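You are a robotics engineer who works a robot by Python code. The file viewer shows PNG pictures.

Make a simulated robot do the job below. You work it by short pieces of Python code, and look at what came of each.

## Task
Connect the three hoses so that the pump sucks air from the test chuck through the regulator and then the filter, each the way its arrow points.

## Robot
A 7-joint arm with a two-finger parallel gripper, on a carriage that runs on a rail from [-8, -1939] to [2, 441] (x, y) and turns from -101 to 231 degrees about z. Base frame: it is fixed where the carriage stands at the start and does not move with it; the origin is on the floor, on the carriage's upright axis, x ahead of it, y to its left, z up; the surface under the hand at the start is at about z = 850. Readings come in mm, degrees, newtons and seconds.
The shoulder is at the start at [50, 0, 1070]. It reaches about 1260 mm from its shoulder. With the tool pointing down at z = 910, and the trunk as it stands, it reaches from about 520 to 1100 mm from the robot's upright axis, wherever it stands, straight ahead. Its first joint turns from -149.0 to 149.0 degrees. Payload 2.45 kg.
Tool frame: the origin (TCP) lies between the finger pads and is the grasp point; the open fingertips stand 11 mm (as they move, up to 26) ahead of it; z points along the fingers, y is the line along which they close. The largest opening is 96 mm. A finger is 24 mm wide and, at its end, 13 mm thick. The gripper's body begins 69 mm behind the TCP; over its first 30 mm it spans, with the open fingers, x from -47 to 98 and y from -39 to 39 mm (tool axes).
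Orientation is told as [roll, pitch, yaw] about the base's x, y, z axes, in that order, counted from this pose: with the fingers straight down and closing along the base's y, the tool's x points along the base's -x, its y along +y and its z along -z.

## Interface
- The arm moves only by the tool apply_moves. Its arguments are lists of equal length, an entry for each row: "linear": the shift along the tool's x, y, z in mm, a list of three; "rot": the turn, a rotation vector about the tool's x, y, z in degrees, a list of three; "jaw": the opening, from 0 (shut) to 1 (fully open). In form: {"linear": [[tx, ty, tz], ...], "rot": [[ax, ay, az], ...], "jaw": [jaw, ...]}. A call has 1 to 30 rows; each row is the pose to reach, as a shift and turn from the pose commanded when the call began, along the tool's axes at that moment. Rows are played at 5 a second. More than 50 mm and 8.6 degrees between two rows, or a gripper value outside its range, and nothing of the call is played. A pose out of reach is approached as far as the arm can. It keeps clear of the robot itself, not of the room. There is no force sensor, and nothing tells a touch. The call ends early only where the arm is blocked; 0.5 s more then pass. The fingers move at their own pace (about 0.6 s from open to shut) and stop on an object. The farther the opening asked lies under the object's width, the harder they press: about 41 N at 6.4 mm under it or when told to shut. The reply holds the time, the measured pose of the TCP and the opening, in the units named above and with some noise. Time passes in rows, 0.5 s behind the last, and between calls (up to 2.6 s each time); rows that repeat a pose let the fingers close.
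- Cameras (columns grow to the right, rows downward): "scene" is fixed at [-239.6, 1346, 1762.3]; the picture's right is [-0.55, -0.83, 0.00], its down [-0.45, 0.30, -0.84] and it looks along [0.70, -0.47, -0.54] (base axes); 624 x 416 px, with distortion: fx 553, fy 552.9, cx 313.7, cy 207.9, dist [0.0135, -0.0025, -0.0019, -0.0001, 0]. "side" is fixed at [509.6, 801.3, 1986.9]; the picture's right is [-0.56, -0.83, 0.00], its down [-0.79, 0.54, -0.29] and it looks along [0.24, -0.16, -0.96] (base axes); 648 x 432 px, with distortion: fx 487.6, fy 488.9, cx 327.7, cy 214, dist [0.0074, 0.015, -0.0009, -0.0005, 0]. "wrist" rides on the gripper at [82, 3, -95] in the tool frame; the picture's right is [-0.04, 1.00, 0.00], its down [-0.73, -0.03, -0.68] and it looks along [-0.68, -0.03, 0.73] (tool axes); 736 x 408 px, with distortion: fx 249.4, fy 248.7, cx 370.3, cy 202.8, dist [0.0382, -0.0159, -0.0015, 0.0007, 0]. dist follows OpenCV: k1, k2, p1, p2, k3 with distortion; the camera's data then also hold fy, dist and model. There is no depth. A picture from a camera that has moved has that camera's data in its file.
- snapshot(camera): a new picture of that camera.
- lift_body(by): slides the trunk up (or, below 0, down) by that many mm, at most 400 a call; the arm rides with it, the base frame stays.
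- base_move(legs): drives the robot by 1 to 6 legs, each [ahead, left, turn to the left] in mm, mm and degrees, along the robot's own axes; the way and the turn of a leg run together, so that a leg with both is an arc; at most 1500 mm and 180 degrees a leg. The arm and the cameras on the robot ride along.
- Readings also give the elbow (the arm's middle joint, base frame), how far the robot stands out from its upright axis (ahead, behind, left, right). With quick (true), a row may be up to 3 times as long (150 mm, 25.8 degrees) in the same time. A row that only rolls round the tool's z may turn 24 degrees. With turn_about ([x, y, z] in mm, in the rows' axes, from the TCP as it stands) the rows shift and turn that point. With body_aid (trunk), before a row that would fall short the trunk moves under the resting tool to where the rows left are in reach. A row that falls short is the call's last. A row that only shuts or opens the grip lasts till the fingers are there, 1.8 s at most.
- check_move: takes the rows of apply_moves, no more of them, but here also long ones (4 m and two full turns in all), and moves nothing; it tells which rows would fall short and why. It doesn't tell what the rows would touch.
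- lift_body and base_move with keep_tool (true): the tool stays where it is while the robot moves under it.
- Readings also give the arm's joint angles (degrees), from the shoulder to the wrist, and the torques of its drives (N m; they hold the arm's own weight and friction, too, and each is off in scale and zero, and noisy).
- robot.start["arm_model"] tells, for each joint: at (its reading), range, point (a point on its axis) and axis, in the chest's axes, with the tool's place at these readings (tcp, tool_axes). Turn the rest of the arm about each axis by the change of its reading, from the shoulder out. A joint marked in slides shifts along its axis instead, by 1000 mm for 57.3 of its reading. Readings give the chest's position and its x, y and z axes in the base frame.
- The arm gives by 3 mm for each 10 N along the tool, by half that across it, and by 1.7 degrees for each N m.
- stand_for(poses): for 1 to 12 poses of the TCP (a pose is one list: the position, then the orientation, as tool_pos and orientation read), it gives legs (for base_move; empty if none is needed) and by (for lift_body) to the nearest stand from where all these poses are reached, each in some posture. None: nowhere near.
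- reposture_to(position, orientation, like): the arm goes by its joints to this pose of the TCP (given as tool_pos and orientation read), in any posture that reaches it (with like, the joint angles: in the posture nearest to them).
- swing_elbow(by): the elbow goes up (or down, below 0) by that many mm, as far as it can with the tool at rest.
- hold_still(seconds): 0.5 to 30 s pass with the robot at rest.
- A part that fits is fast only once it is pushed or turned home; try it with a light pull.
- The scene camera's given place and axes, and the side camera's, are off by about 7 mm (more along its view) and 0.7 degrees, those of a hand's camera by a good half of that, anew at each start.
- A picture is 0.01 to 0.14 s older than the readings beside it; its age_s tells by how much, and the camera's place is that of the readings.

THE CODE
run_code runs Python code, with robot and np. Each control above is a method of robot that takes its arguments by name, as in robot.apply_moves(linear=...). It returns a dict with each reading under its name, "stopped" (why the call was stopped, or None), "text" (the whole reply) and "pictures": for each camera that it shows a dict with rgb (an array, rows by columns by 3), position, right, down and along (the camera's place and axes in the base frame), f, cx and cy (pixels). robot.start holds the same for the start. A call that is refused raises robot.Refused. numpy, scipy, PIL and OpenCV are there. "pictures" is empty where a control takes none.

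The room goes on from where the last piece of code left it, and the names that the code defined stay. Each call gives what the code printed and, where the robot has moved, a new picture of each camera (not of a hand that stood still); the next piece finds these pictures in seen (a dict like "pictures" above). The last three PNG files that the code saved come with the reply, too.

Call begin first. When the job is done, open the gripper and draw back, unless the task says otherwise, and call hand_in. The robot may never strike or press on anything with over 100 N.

Request:
begin()

```text
The code runs in /workdir/runs/start0.
time: 0.0
tool_pos: [866.5, 290.4, 1183.9]
orientation: [0.0, -0.1, 0.0]
gripper_width: 96.2
joint angles: [-19.5, 110.9, 13.4, 13.4, 0.0, -110.9, 19.6]
joint torques: [-2.72, 29.95, 18.2, 6.45, 0.09, 0.27, 0.49]
elbow: [775.8, 259.7, 1367.3]
trunk travel left (down, up): [-575.0, 135.0]
robot x, y, heading: [2.6, 1.5, -0.2]
stands out: [913.0, 267.0, 652.0, 2149.0]
chest position: [-0.2, 0.1, 1069.8]
chest axes: [[1.0, 0.0, 0.0], [0.0, 1.0, 0.0], [0.0, 0.0, 1.0]]
at 0 s; pictures: scene, wrist, side
```

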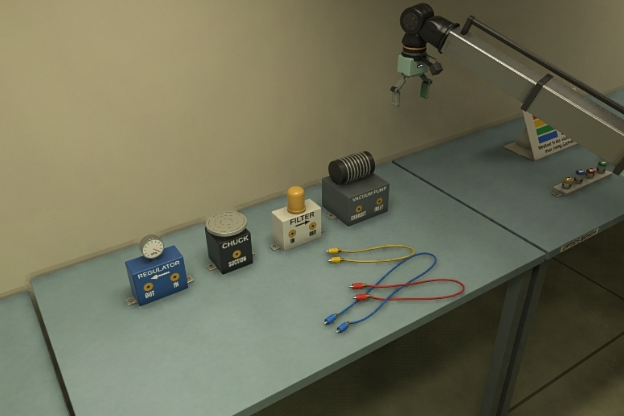

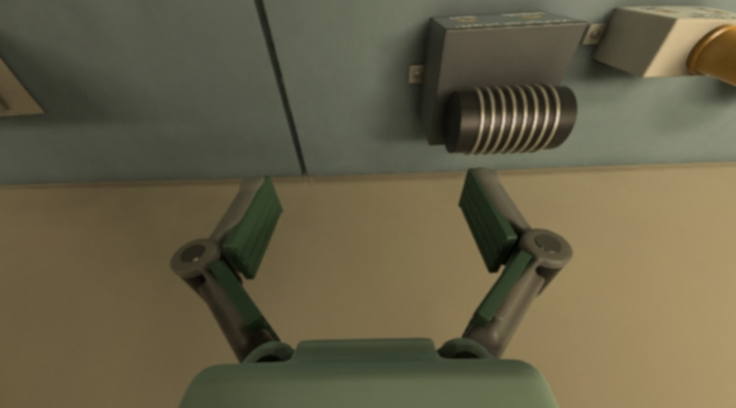

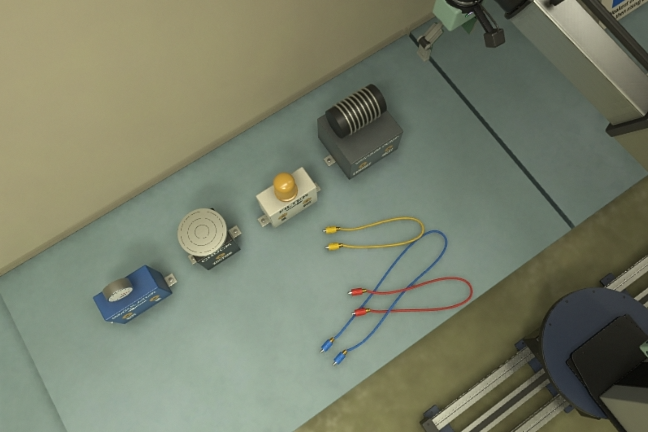

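```python
from PIL import Image
import cv2, json
print(robot.start.keys())
print(robot.start['arm_model'])
for k,p in robot.start['pictures'].items():
    print(k,{a:(b if a!='rgb' else b.shape) for a,b in p.items()})
def crop(p,box,s,name):
    im=Image.fromarray(p['rgb']).crop(box)
    im=im.resize((im.width*s,im.height*s),Image.BICUBIC); im.save(name)
P=robot.start['pictures']
crop(P['scene'],(110,140,410,320),4,'a.png')
crop(P['scene'],(300,220,480,345),6,'b.png')
crop(P['side'],(300,190,490,380),6,'c.png')
```

```text
dict_keys(['stopped', 'text', 'time', 'tool_pos', 'orientation', 'gripper_width', 'joint angles', 'joint torques', 'elbow', 'trunk travel left (down, up)', 'robot x, y, heading', 'stands out', 'chest position', 'chest axes', 'pictures', 'arm_model'])
{'at': [-19.55, 110.87, 13.38, 13.38, 0.0, -110.87, 19.55], 'range': [[-147.0, 147.0], [38.0, 138.0], [0.0, 17.0], [0.0, 17.0], [-164.0, 164.0], [-115.0, 115.0], [-172.0, 172.0]], 'point': [[50.0, 0.0, -130.0], [50.0, 0.0, 0.0], [555.0, 179.3, 204.3], [778.1, 258.6, 294.6], [778.1, 258.6, 294.6], [866.2, 289.8, 330.2], [866.2, 289.8, 265.2]], 'axis': [[0.0, 0.0, -1.0], [0.3346, -0.9424, 0.0], [0.8805, 0.3127, 0.3562], [0.8805, 0.3127, 0.3562], [0.8805, 0.3127, 0.3562], [0.3346, -0.9424, 0.0], [0.0001, 0.0, -1.0]], 'slides': [False, False, True, True, False, False, False], 'tcp': [866.2, 289.8, 113.6], 'tool_axes': [[-1.0, 0.0001, -0.0001], [0.0001, 1.0, 0.0], [0.0001, 0.0, -1.0]]}
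scene {'position': array([-239.6, 1346. , 1762.3]), 'right': array([-0.5549, -0.8319,  0.    ]), 'down': array([-0.4492,  0.2996, -0.8417]), 'along': array([ 0.7002, -0.4671, -0.54  ]), 'f': 553.0, 'cx': 313.7, 'cy': 207.9, 'fy': 552.9, 'dist': array([ 0.0135, -0.0025, -0.0019, -0.0001,  0.    ]), 'model': 'radial', 'age_s': 0.065, 'rgb': (416, 624, 3)}
wrist {'position': array([ 785.2,  294.3, 1279.7]), 'right': array([0.0412, 0.9992, 0.0011]), 'down': array([ 0.7346, -0.0309,  0.6777]), 'along': array([ 0.6772, -0.0272, -0.7353]), 'f': 249.4, 'cx': 370.3, 'cy': 202.8, 'fy': 248.7, 'dist': array([ 0.0382, -0.0159, -0.0015,  0.0007,  0.    ]), 'model': 'radial', 'age_s': 0.029, 'rgb': (408, 736, 3)}
side {'position': array([ 509.6,  801.3, 1986.9]), 'right': array([-0.564 , -0.8258,  0.    ]), 'down': array([-0.7913,  0.5404, -0.286 ]), 'along': array([ 0.2362, -0.1613, -0.9582]), 'f': 487.6, 'cx': 327.7, 'cy': 214.0, 'fy': 488.9, 'dist': array([ 0.0074,  0.015 , -0.0009, -0.0005,  0.    ]), 'model': 'radial', 'age_s': 0.111, 'rgb': (432, 648, 3)}
at 0 s; pictures: a.png, b.png, c.png
```

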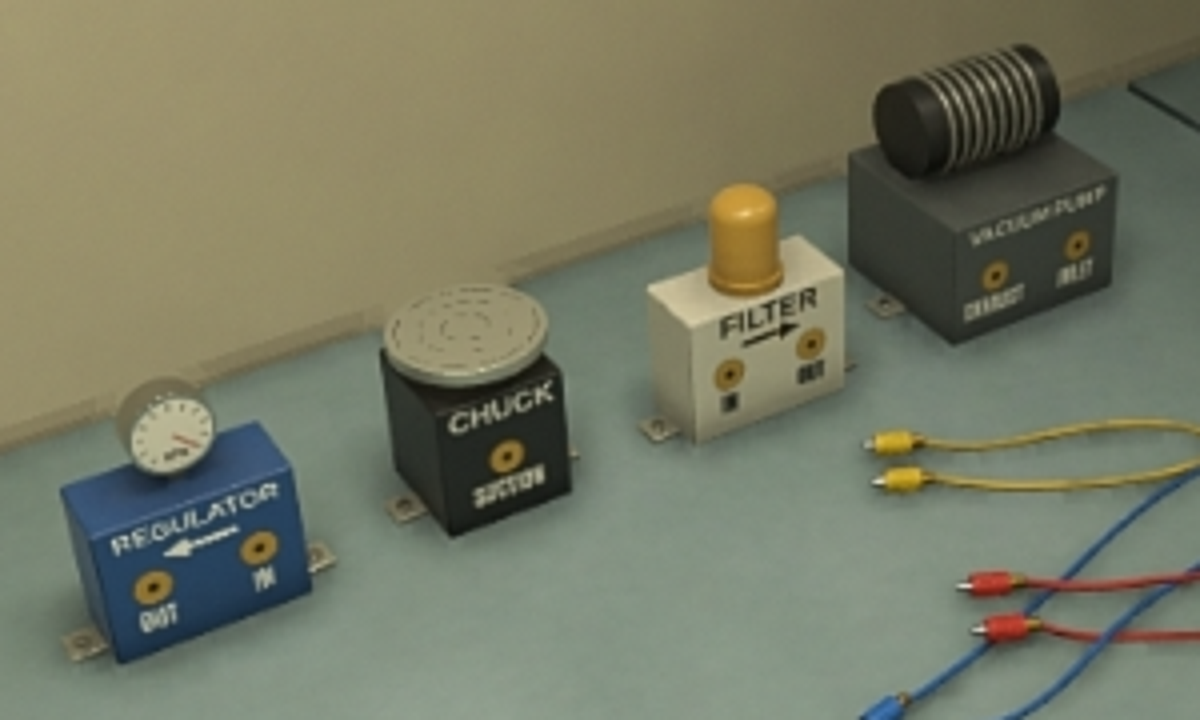

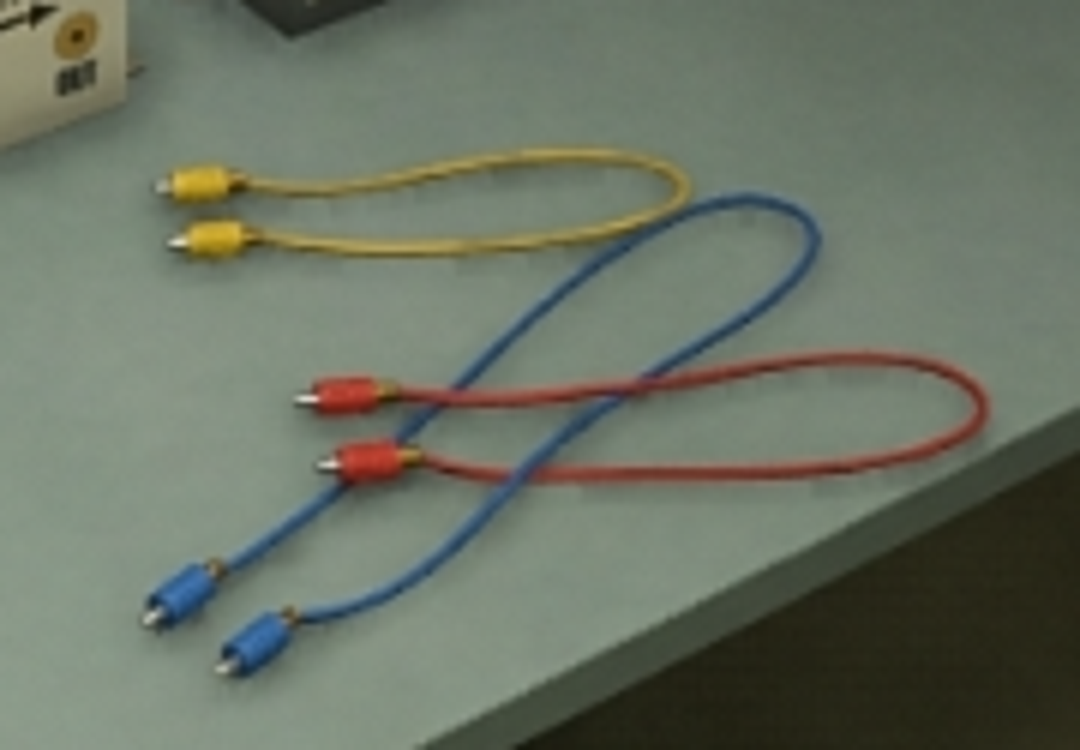

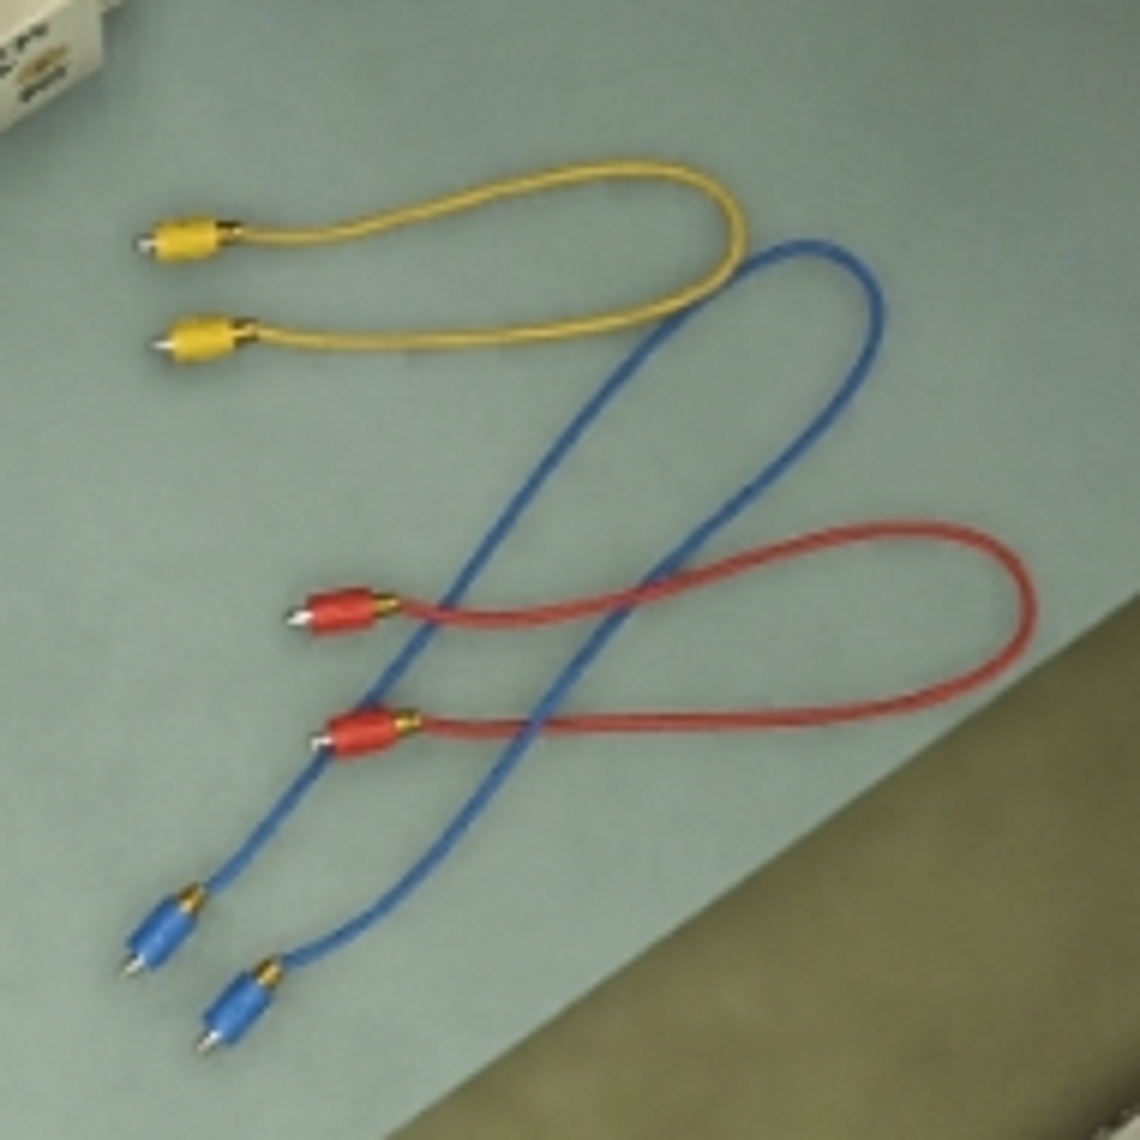

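```python
from scipy.spatial.transform import Rotation as Rot
np.set_printoptions(precision=1,suppress=True,linewidth=150)
def KD(p):
    return np.array([[p['f'],0,p['cx']],[0,p['fy'],p['cy']],[0,0,1.]]),np.array(p['dist'],float)
def camR(p):
    M=np.array([p['right'],p['down'],p['along']]).T
    U,_,V=np.linalg.svd(M); return U@V
def ray(p,uv):
    K,D=KD(p)
    n=cv2.undistortPoints(np.array([[uv]],float),K,D)[0,0]
    d=camR(p)@np.array([n[0],n[1],1]); return np.array(p['position'],float),d/np.linalg.norm(d)
def proj(p,X):
    K,D=KD(p); X=np.atleast_2d(X).astype(float)
    c=(X-p['position'])@camR(p)
    return cv2.projectPoints(c,np.zeros(3),np.zeros(3),K,D)[0][:,0]
def onz(p,uv,z):
    o,d=ray(p,uv); return o+d*(z-o[2])/d[2]
def tri(obs):
    A=np.zeros((3,3));b=np.zeros(3);rs=[]
    for p,uv in obs:
        o,d=ray(p,uv);M=np.eye(3)-np.outer(d,d);A+=M;b+=M@o;rs.append((o,M))
    X=np.linalg.solve(A,b); return X,[round(float(np.linalg.norm(M@(X-o))),1) for o,M in rs]
sc,sd=P['scene'],P['side']
def u(o,s,x,y): return (o[0]+(x+.5)/s-.5,o[1]+(y+.5)/s-.5)
pl={'y1':((200,184),(187,240)),'y2':((215,240),(202,340)),'r1':((345,396),(342,610)),'r2':((368,459),(363,731)),'b1':((182,595),(161,933)),'b2':((255,643),(237,1006))}
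for k,(a,b) in pl.items():
    print(k,tri([(sc,u((300,220),6,*a)),(sd,u((300,190),6,*b))]), onz(sd,u((300,190),6,*b),860))
crop(sd,(80,70,420,340),4,'a.png')
```

```text
y1 (array([755.4, 621.2, 833.5]), [2.6, 2.6]) [751.3 627.4 860. ]
y2 (array([717.7, 639.7, 833.2]), [2.7, 2.7]) [714.4 645.5 860. ]
r1 (array([597.8, 656.6, 834.6]), [1.7, 1.7]) [596.9 661.1 860. ]
r2 (array([554.9, 677.7, 841.4]), [1.6, 1.6]) [555.1 680.9 860. ]
b1 (array([536.9, 784.1, 836.7]), [1.7, 1.7]) [537.3 785.8 860. ]
b2 (array([499. , 775.7, 837.2]), [1.3, 1.3]) [500.  777.2 860. ]
at 0 s; pictures: a.png
```

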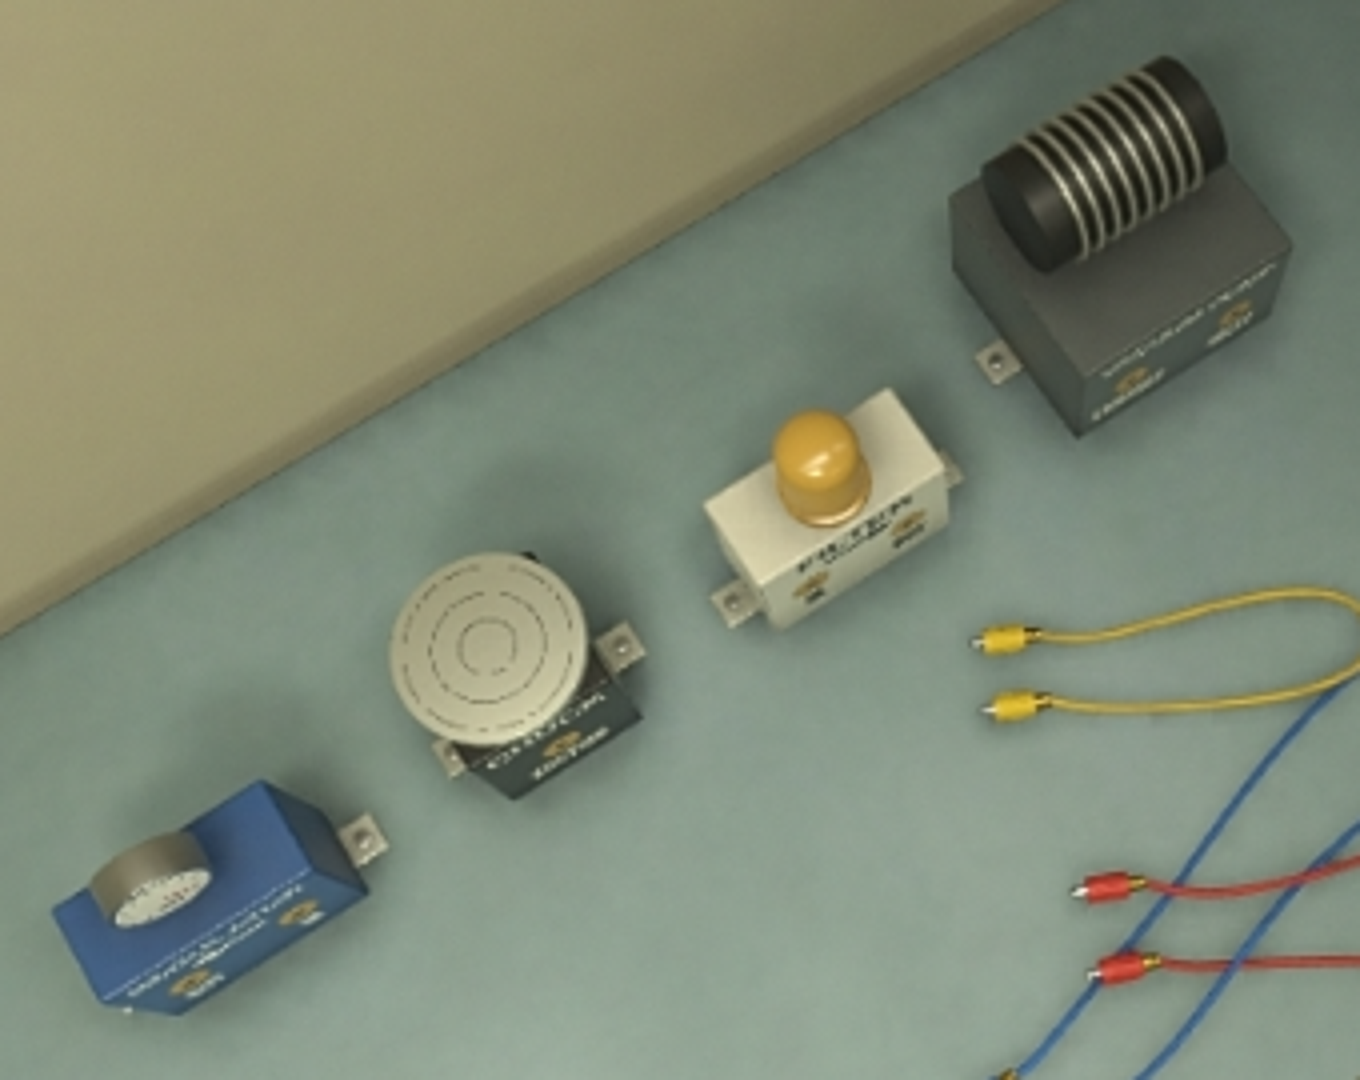

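```python
po={'regOUT':((153,587),(191,984)),'regIN':((258,548),(299,913)),'chuck':((506,456),(561,744)),'filIN':((729,373),(811,583)),'filOUT':((811,343),(907,523)),'exh':((994,275),(1131,379)),'inlet':((1077,245),(1235,316))}
ports={}
for k,(a,b) in po.items():
    r=tri([(sc,u((110,140),4,*a)),(sd,u((80,70),4,*b))]);print(k,r);ports[k]=r[0]
for k,(a,b) in {'c1':((122,662),(178,1015)),'c2':((311,592),(368,892)),'ch1':((455,535),(514,799)),'ch2':((571,488),(642,717)),'f1':((696,441),(779,630)),'p1':((952,343),(1078,436)),'ptop1':((956,229),(1084,376)),'ptop2':((1117,175),(1292,245)),'ftop1':((691,325),(759,584)),'ftop2':((843,271),(944,468)),'rtop1':((90,538),(103,1000)),'rtop2':((289,467),(310,868))}.items():
    print(k,tri([(sc,u((110,140),4,*a)),(sd,u((80,70),4,*b))]))
H={'y':[(240,233),(330,234),(450,198),(560,172),(650,168),(715,190),(740,240),(715,288),(640,318),(500,338),(380,343),(255,332)],
'r':[(398,603),(500,620),(620,600),(760,558),(900,526),(990,545),(1030,610),(990,672),(880,710),(700,722),(540,727),(420,722)],
'b':[(205,890),(330,750),(440,610),(560,450),(680,315),(760,258),(820,246),(870,280),(872,345),(810,440),(650,585),(540,715),(450,840),(370,920),(283,965)]}
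for k,v in H.items():
    X=np.array([onz(sd,u((300,190),6,*q),845) for q in v]);print(k,np.linalg.norm(np.diff(X,axis=0),axis=1).sum());print(X[:,:2].T)
```

```text
regOUT (array([ 837.6, 1113.4,  879.5]), [3.0, 3.0])
regIN (array([ 839.1, 1046. ,  877.7]), [2.7, 2.7])
chuck (array([839.5, 874.8, 876.3]), [2.9, 2.9])
filIN (array([839.7, 702.6, 875.1]), [3.1, 3.1])
filOUT (array([838.8, 634.8, 875. ]), [3.0, 3.0])
exh (array([839.7, 469.9, 872.7]), [2.3, 2.3])
inlet (array([837.3, 392.4, 873.3]), [2.2, 2.2])
c1 (array([ 840.2, 1140.8,  831. ]), [3.8, 3.8])
c2 (array([ 841.9, 1017.4,  826.2]), [3.4, 3.4])
ch1 (array([840. , 917.4, 828.8]), [4.1, 4.1])
ch2 (array([840.4, 829.1, 829. ]), [2.8, 2.8])
f1 (array([839.6, 731. , 828.2]), [3.1, 3.1])
p1 (array([841.4, 505.8, 824.1]), [2.5, 2.5])
ptop1 (array([841.1, 506.7, 924.6]), [2.6, 2.6])
ptop2 (array([841.4, 353.9, 920.2]), [2.2, 2.2])
ftop1 (array([840.5, 731.4, 925.8]), [3.4, 3.4])
ftop2 (array([840. , 606.3, 924.7]), [2.6, 2.6])
rtop1 (array([ 842.1, 1141.8,  927.7]), [3.0, 3.0])
rtop2 (array([ 842. , 1018.1,  927.3]), [3.1, 3.1])
y 431.59782508831114
[[744.8 724.  708.8 692.5 673.2 650.9 628.6 618.5 625.6 650.6 676.  707.9]
 [605.8 576.  527.2 483.9 452.7 436.5 440.9 461.3 493.6 544.7 585.5 624.1]]
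r 519.4000582541424
[[587.9 560.2 540.1 522.4 501.4 475.7 447.2 437.3 449.9 485.4 518.6 546.1]
 [639.7 610.8 567.6 512.6 459.6 435.2 438.3 466.2 510.3 570.3 622.2 659.2]]
b 749.681267033718
[[541.3 557.  576.5 600.7 617.5 618.1 608.4 586.  564.5 548.2 538.2 522.2 503.8 497.1 502.3]
 [763.  693.9 627.8 551.8 479.6 438.8 415.8 407.9 423.8 467.8 554.5 619.5 675.6 717.8 754.2]]
at 0 s; pictures: none, as the robot has not moved
```

```python
R0=np.diag([-1.,1,-1])
def RofO(o): return Rot.from_euler('xyz',o,degrees=True).as_matrix()@R0
def OofR(R): return Rot.from_matrix(R@R0.T).as_euler('xyz',degrees=True)
S={'p':None,'R':None,'jaw':1.0,'last':None}
def sync(r):
    S['p']=np.array(r['tool_pos'],float);S['R']=RofO(r['orientation']);S['last']=r
def show(r):
    print('t',r['time'],'pos',r['tool_pos'],'ori',r['orientation'],'w',r['gripper_width'],'stop',r['stopped']);print('  q',r['joint angles'],'tau',r['joint torques'])
r=robot.base_move(legs=[[0,435,0]]);print(r['text']);sync(r)
```

```text
time: 2.7
tool_pos: [868.5, 719.8, 1184.8]
orientation: [0.0, -0.1, 0.0]
gripper_width: 96.2
joint angles: [-19.5, 110.9, 13.4, 13.4, 0.0, -110.9, 19.5]
joint torques: [-1.79, 30.19, 19.1, 6.64, 0.3, 0.25, 0.48]
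elbow: [778.9, 690.1, 1367.6]
trunk travel left (down, up): [-575.0, 135.0]
robot x, y, heading: [4.3, 431.4, 0.1]
stands out: [913.0, 267.0, 359.0, 2579.0]
chest position: [1.7, 430.8, 1069.3]
chest axes: [[1.0, 0.0, 0.0], [0.0, 1.0, 0.0002], [0.0, -0.0002, 1.0]]
at 3 s; pictures: scene, wrist, side
```

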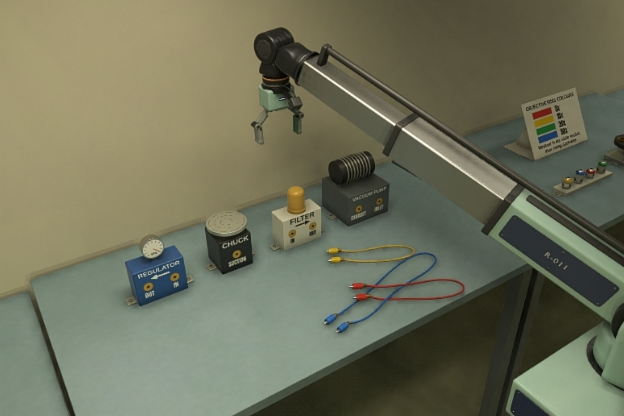

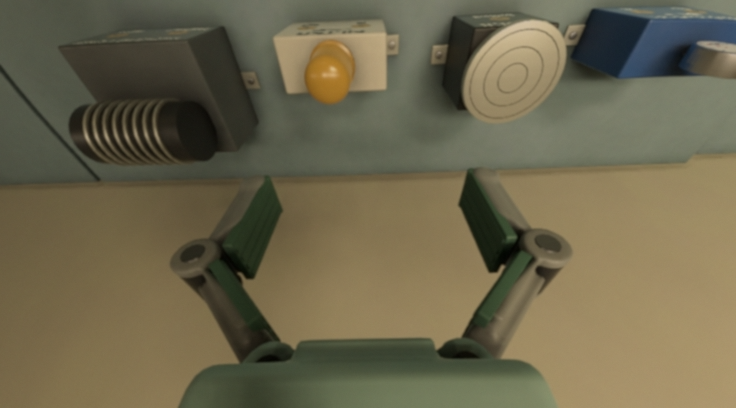

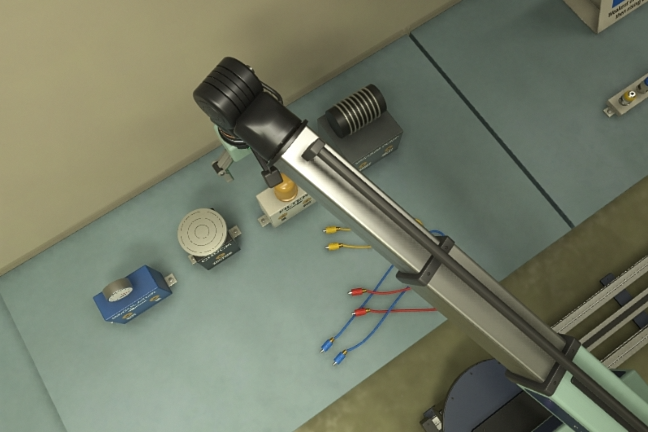

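```python
from scipy.spatial.transform import Slerp
def plan(way,step=35,astep=7.0):
    # way: list of (p,R,jaw) ; returns absolute rows
    rows=[];p,R,j=S['p'],S['R'],S['jaw']
    for w in way:
        p2=np.array(w[0],float) if w[0] is not None else p
        R2=w[1] if w[1] is not None else R
        j2=w[2] if len(w)>2 and w[2] is not None else j
        st=w[3] if len(w)>3 else step
        rv=Rot.from_matrix(R.T@R2).as_rotvec()
        n=max(1,int(np.ceil(np.linalg.norm(p2-p)/st)),int(np.ceil(np.degrees(np.linalg.norm(rv))/astep)))
        for i in range(1,n+1):
            t=i/n;rows.append((p+(p2-p)*t,R@Rot.from_rotvec(rv*t).as_matrix(),j2))
        p,R,j=p2,R2,j2
    return rows
def rel(rows):
    p,R=S['p'],S['R']
    return dict(linear=[(R.T@(a-p)).tolist() for a,b,c in rows],rot=[Rot.from_matrix(R.T@b).as_rotvec(degrees=True).tolist() for a,b,c in rows],jaw=[float(c) for a,b,c in rows])
def go(way,step=35,astep=7.0,hold=0,quiet=False):
    rows=plan(way,step,astep);rows+= [rows[-1]]*hold
    while rows:
        ch,rows=rows[:30],rows[30:]
        r=robot.apply_moves(**rel(ch))
        S['p'],S['R'],S['jaw']=ch[-1];S['last']=r
        err=np.array(r['tool_pos'])-S['p'];ae=Rot.from_matrix(RofO(r['orientation'])@S['R'].T).as_rotvec(degrees=True)
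        if r['stopped']:
            print('STOPPED',r['text']);sync(r);return r
    if not quiet: show(r);print('  err',err,ae)
    return r
def chk(way):
    rows=plan(way,1e9,60)
    print(robot.check_move(**rel(rows))['text'])
def O(r,p,y): return RofO([r,p,y])
shots=[]
def snap(tag=None,cam='wrist'):
    r=robot.snapshot(camera=cam);p=r['pictures'][cam]
    p['tp']=np.array(r.get('tool_pos',S['last']['tool_pos']),float);p['to']=np.array(r.get('orientation',S['last']['orientation']),float);p['cp']=S['p'].copy();p['cR']=S['R'].copy();p['tag']=tag
    shots.append(p);return p
def wsave(p,name,s=2,box=None):
    im=Image.fromarray(p['rgb'])
    if box: im=im.crop(box)
    im=im.resize((im.width*s,im.height*s),Image.BICUBIC);im.save(name)
S['R']=O(0,0,0)
r=go([((700,720,1150),O(0,0,0)),((700,720,1000),O(0,0,0))],hold=2)
p=snap('A');print(robot.snapshot(camera='wrist')['text']);wsave(p,'a.png')
```

```text
t 5.3 pos [698.0, 718.2, 999.5] ori [0.0, -0.1, 0.0] w 96.2 stop None
  q [-24.0, 101.7, 7.5, 7.5, 0.0, -101.7, 24.0] tau [-2.99, 23.93, 10.5, 2.87, 0.13, 0.41, 0.37]
  err [-2.  -1.8 -0.5] [ 0.  -0.1  0. ]
taken
at 5 s; pictures: scene, wrist, side, a.png
```

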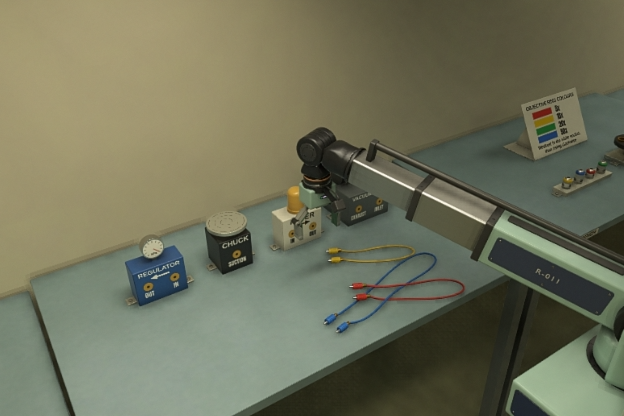

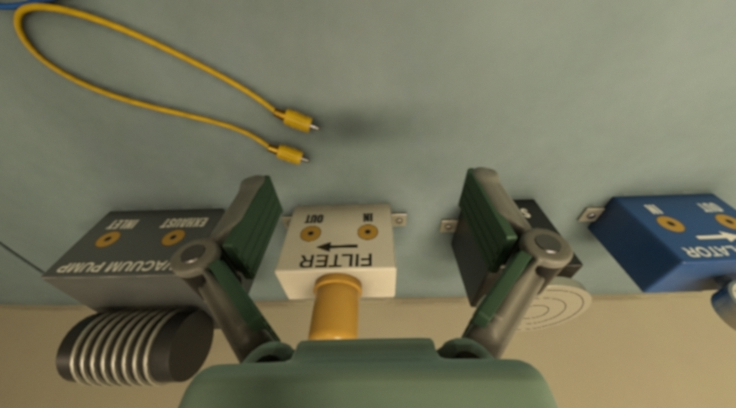

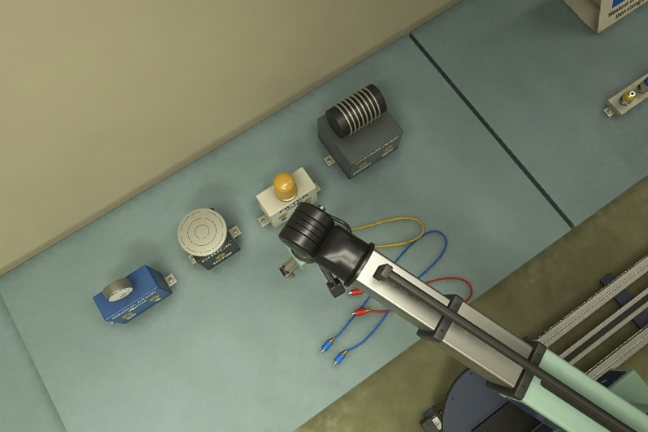

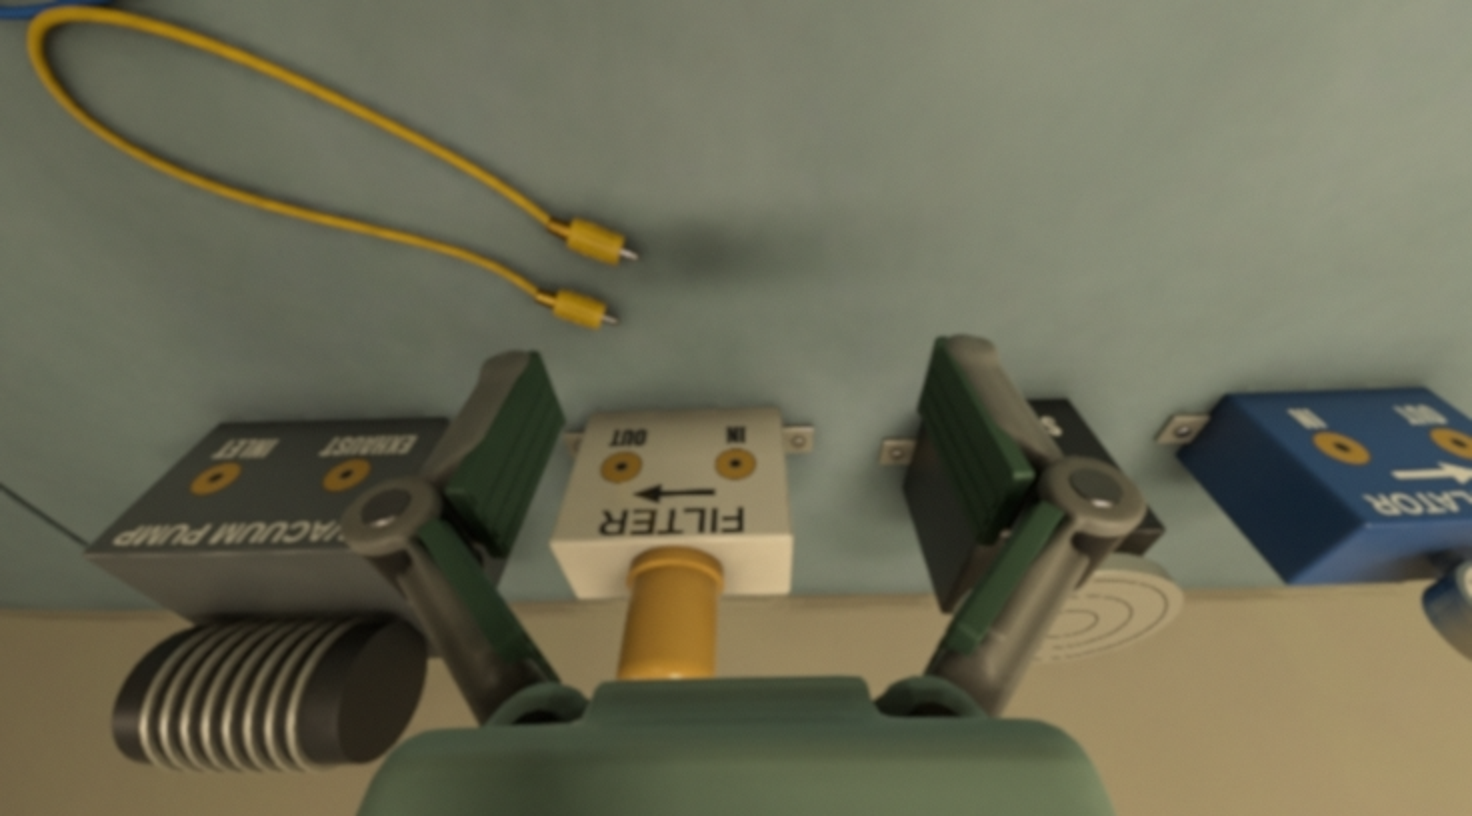

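```python
def meas(n=3):
    ps=[];os_=[]
    for i in range(n):
        r=robot.hold_still(seconds=0.5);ps.append(r['tool_pos']);os_.append(r['orientation'])
    S['last']=r
    return np.array(ps),np.array(os_)
a,b=meas(6);print(a,b)
print(shots[-1]['position'],shots[-1]['tp'])
print(robot.snapshot(camera='wrist').keys())
for i in range(3):
    q=robot.snapshot(camera='wrist')['pictures']['wrist'];print(q['position'],list(q['along']),list(q['right']))
```

```text
[[698.2 718.6 999.6]
 [698.2 718.5 999.7]
 [698.2 718.5 999.7]
 [698.2 718.5 999.7]
 [698.2 718.6 999.7]
 [698.3 718.6 999.7]] [[ 0.  -0.1  0. ]
 [ 0.  -0.1  0. ]
 [ 0.  -0.1  0. ]
 [ 0.  -0.1  0. ]
 [ 0.  -0.1  0. ]
 [ 0.  -0.1  0. ]]
[ 615.5  721.3 1095.1] [698.  718.2 999.5]
dict_keys(['stopped', 'text', 'taken', 'pictures'])
[ 615.7  721.7 1095.3] [np.float64(0.6774), np.float64(-0.0278), np.float64(-0.7351)] [np.float64(0.0409), np.float64(0.9992), np.float64(-0.0002)]
[ 615.7  721.7 1095.3] [np.float64(0.6774), np.float64(-0.0278), np.float64(-0.7351)] [np.float64(0.0409), np.float64(0.9992), np.float64(-0.0002)]
[ 615.7  721.7 1095.3] [np.float64(0.6774), np.float64(-0.0278), np.float64(-0.7351)] [np.float64(0.0409), np.float64(0.9992), np.float64(-0.0002)]
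at 8 s; pictures: scene, wrist, side
```

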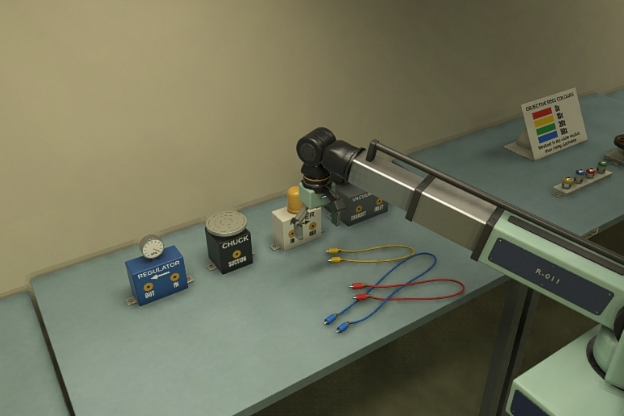

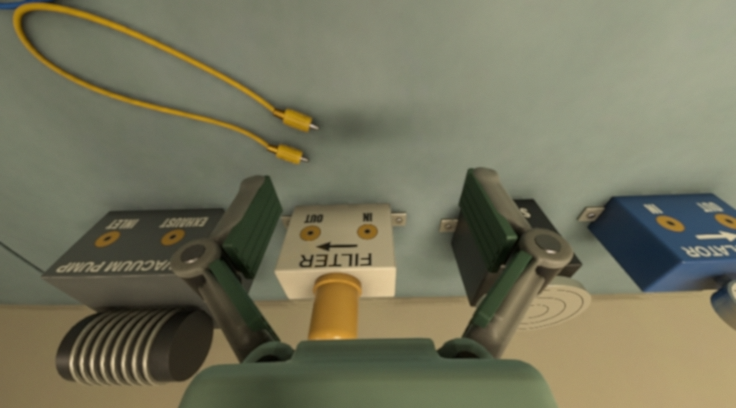

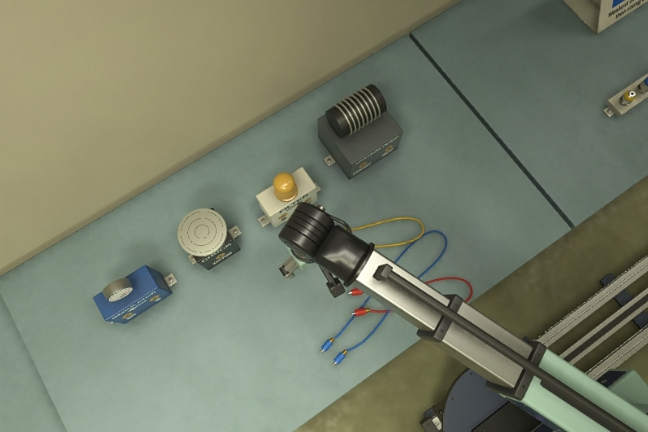

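```python
def snap(tag=None,cam='wrist',settle=True):
    if settle: S['last']=robot.hold_still(seconds=0.5)
    r=robot.snapshot(camera=cam);p=r['pictures'][cam]
    p['tp']=np.array(S['last']['tool_pos'],float);p['to']=np.array(S['last']['orientation'],float);p['cp']=S['p'].copy();p['cR']=S['R'].copy();p['tag']=tag
    shots.append(p);return p
shots.clear()
poses=[((700,720,1000),(0,0,0)),((760,670,940),(0,-15,0)),((760,600,950),(0,0,30)),((760,740,950),(0,0,-30)),((760,560,950),(0,-15,0)),((770,430,940),(0,-15,0)),((760,392,960),(0,5,20)),((760,480,960),(15,-10,-25))]
for pp,oo in poses:
    r=go([(pp,O(*oo))],hold=1,quiet=True);p=snap('cal');print(p['tp']-pp,p['to']-oo)
def sheet(ps,name,cols=2,s=1):
    h,w=ps[0]['rgb'].shape[:2];rows=(len(ps)+cols-1)//cols
    im=Image.new('RGB',(w*cols,h*rows))
    for i,p in enumerate(ps): im.paste(Image.fromarray(p['rgb']),((i%cols)*w,(i//cols)*h))
    im.save(name)
sheet(shots,'a.png')
```

```text
[-1.7 -1.4 -0.3] [ 0.  -0.1  0. ]
[ 1.4 -0.5  0.3] [ 0.1 -0.2  0. ]
[ 0.2 -1.  -1.9] [-0.1  0.1 -0.1]
[-0.7  1.7 -1.4] [ 0.  -0.2  0. ]
[-0.7  0.3 -0.1] [-0.1  0.1 -0.2]
[-0.8  0.3 -0.8] [-0.1  0.1 -0.3]
[-0.3  1.9  0.5] [0. 0. 0.]
[-1.   0.3  0.1] [-0.1 -0.1  0. ]
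at 25 s; pictures: scene, wrist, side, a.png
```

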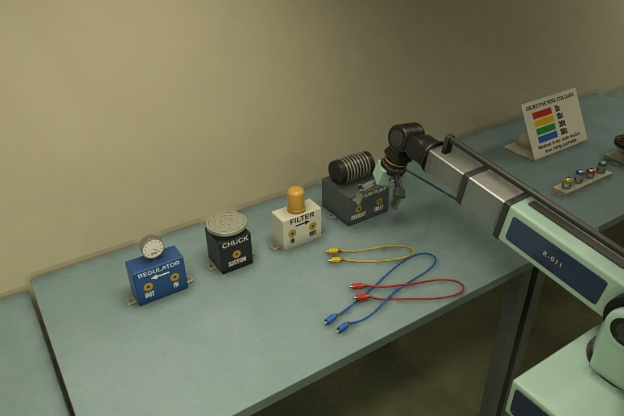

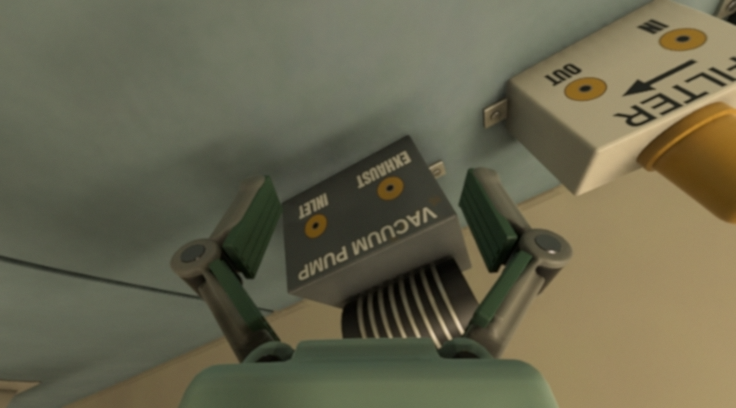

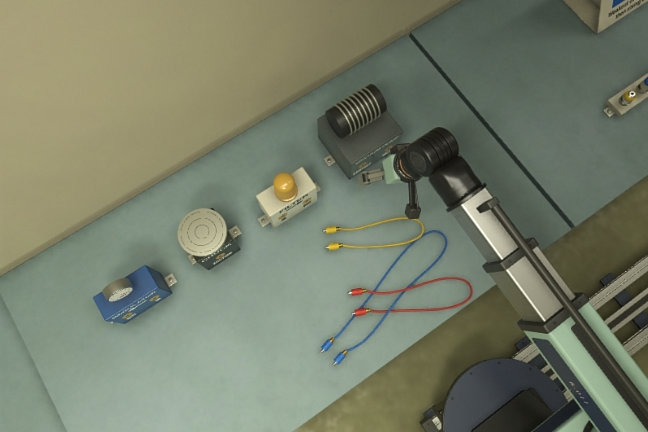

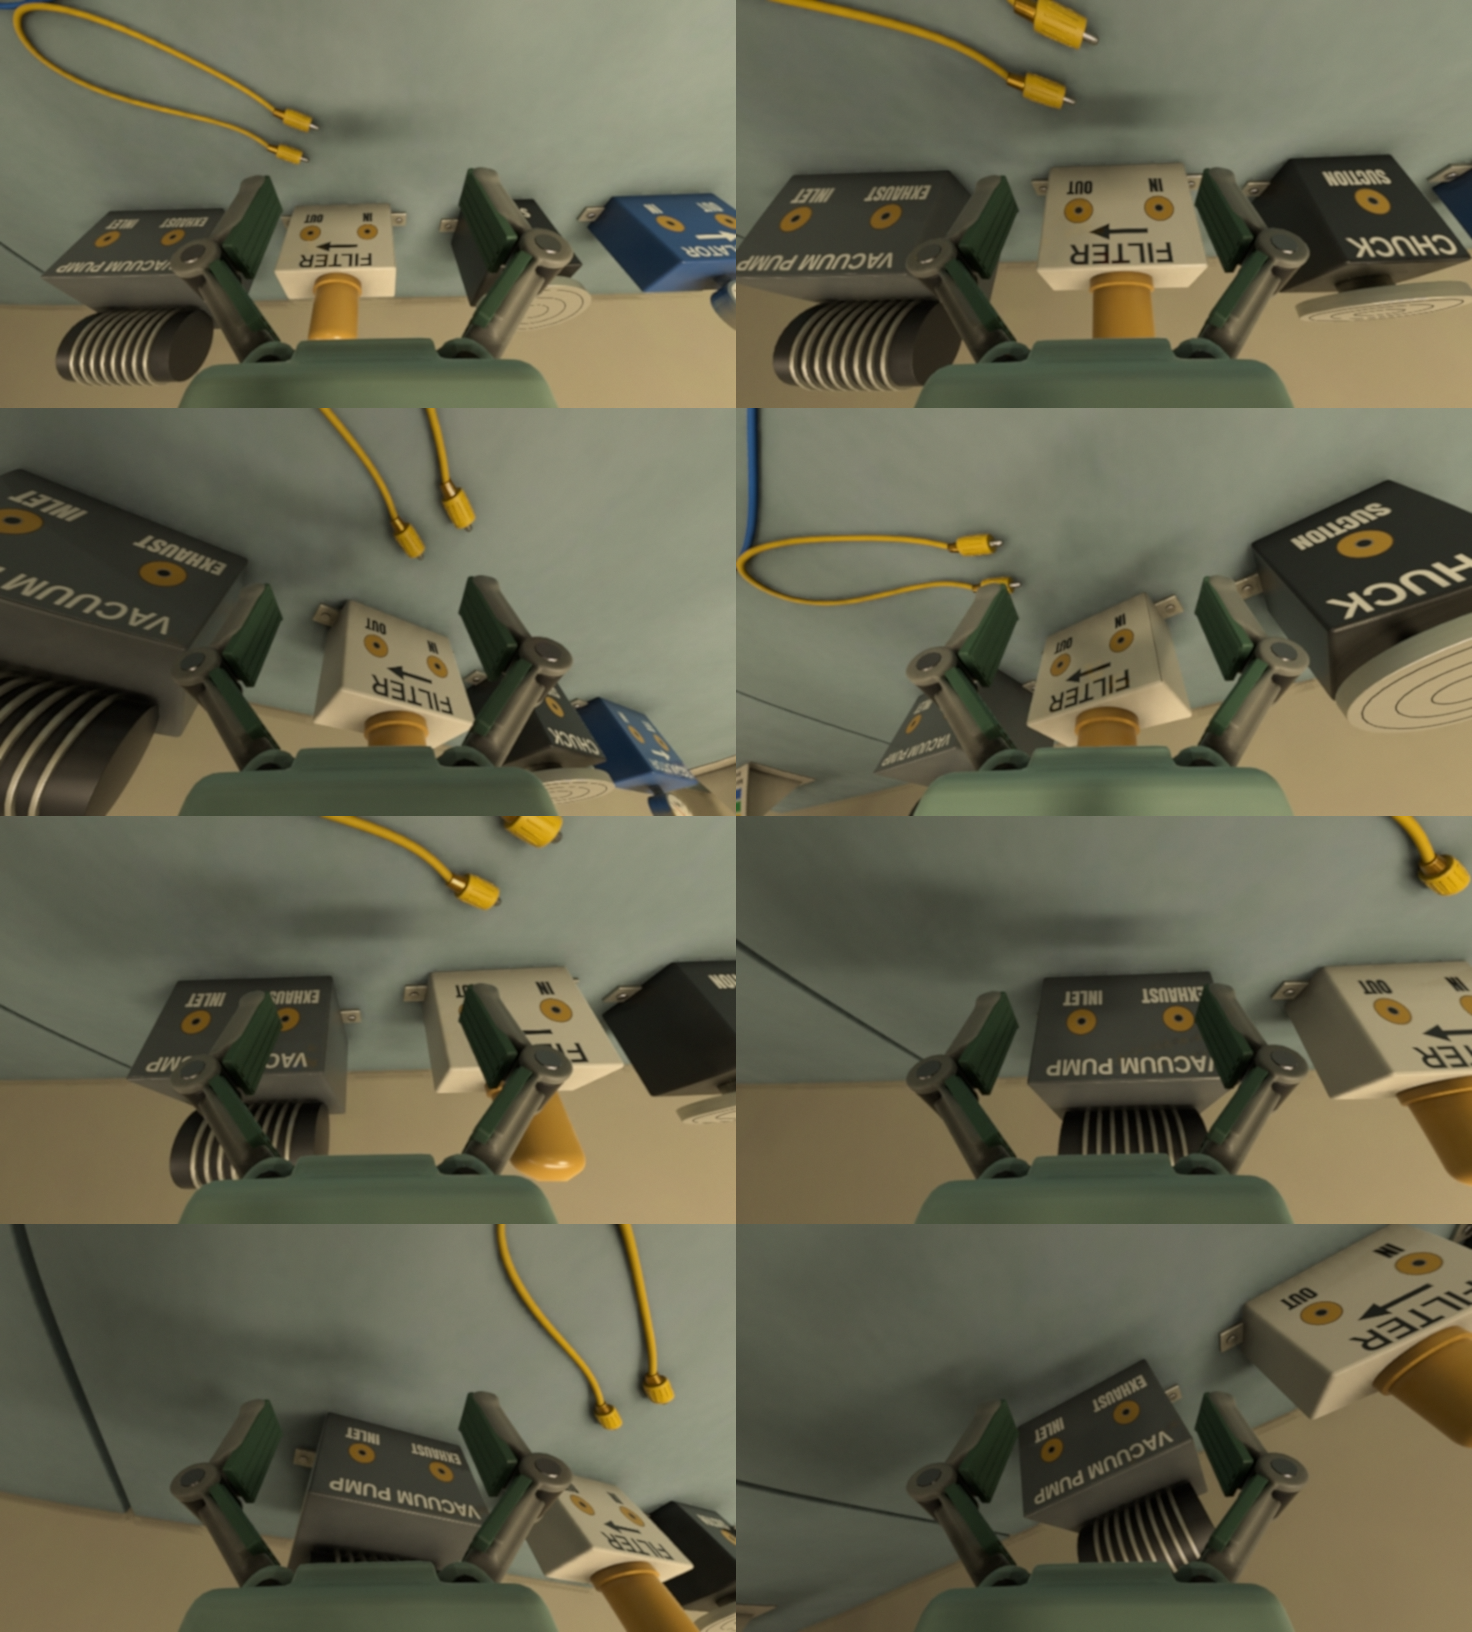

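```python
poses=[((750,800,950),(0,-10,20)),((770,875,935),(0,-15,0)),((760,940,950),(-10,-5,-20)),((760,980,950),(0,-10,25)),((770,1046,935),(0,-15,0)),((770,1113,935),(0,-15,0)),((750,1130,960),(10,0,-25)),((700,1000,1000),(0,0,0))]
go([((740,560,980),O(0,-10,0))],quiet=True)
for pp,oo in poses:
    r=go([(pp,O(*oo))],hold=1,quiet=True);p=snap('cal');print(p['tp']-pp,p['to']-oo)
sheet(shots[8:],'a.png')
```

```text
[-0.3 -0.1 -2.7] [-0.3  0.  -0.1]
[-1.5  0.6 -2.7] [-0.1  0.1  0.1]
[ 0.1 -0.9 -0.8] [-0.1  0.  -0.1]
[-1.1 -1.1 -0.2] [-0.2 -0.4  0.2]
[ 0.  -0.7 -0.5] [-0.2  0.1  0.3]
[-1.  -0.3 -0.1] [-0.2  0.1  0.3]
[-1.4 -0.4 -0.1] [ 0.  -0.1  0.3]
[-0.8  1.3 -1.6] [-0.1  0.2 -0.1]
at 43 s; pictures: scene, wrist, side, a.png
```

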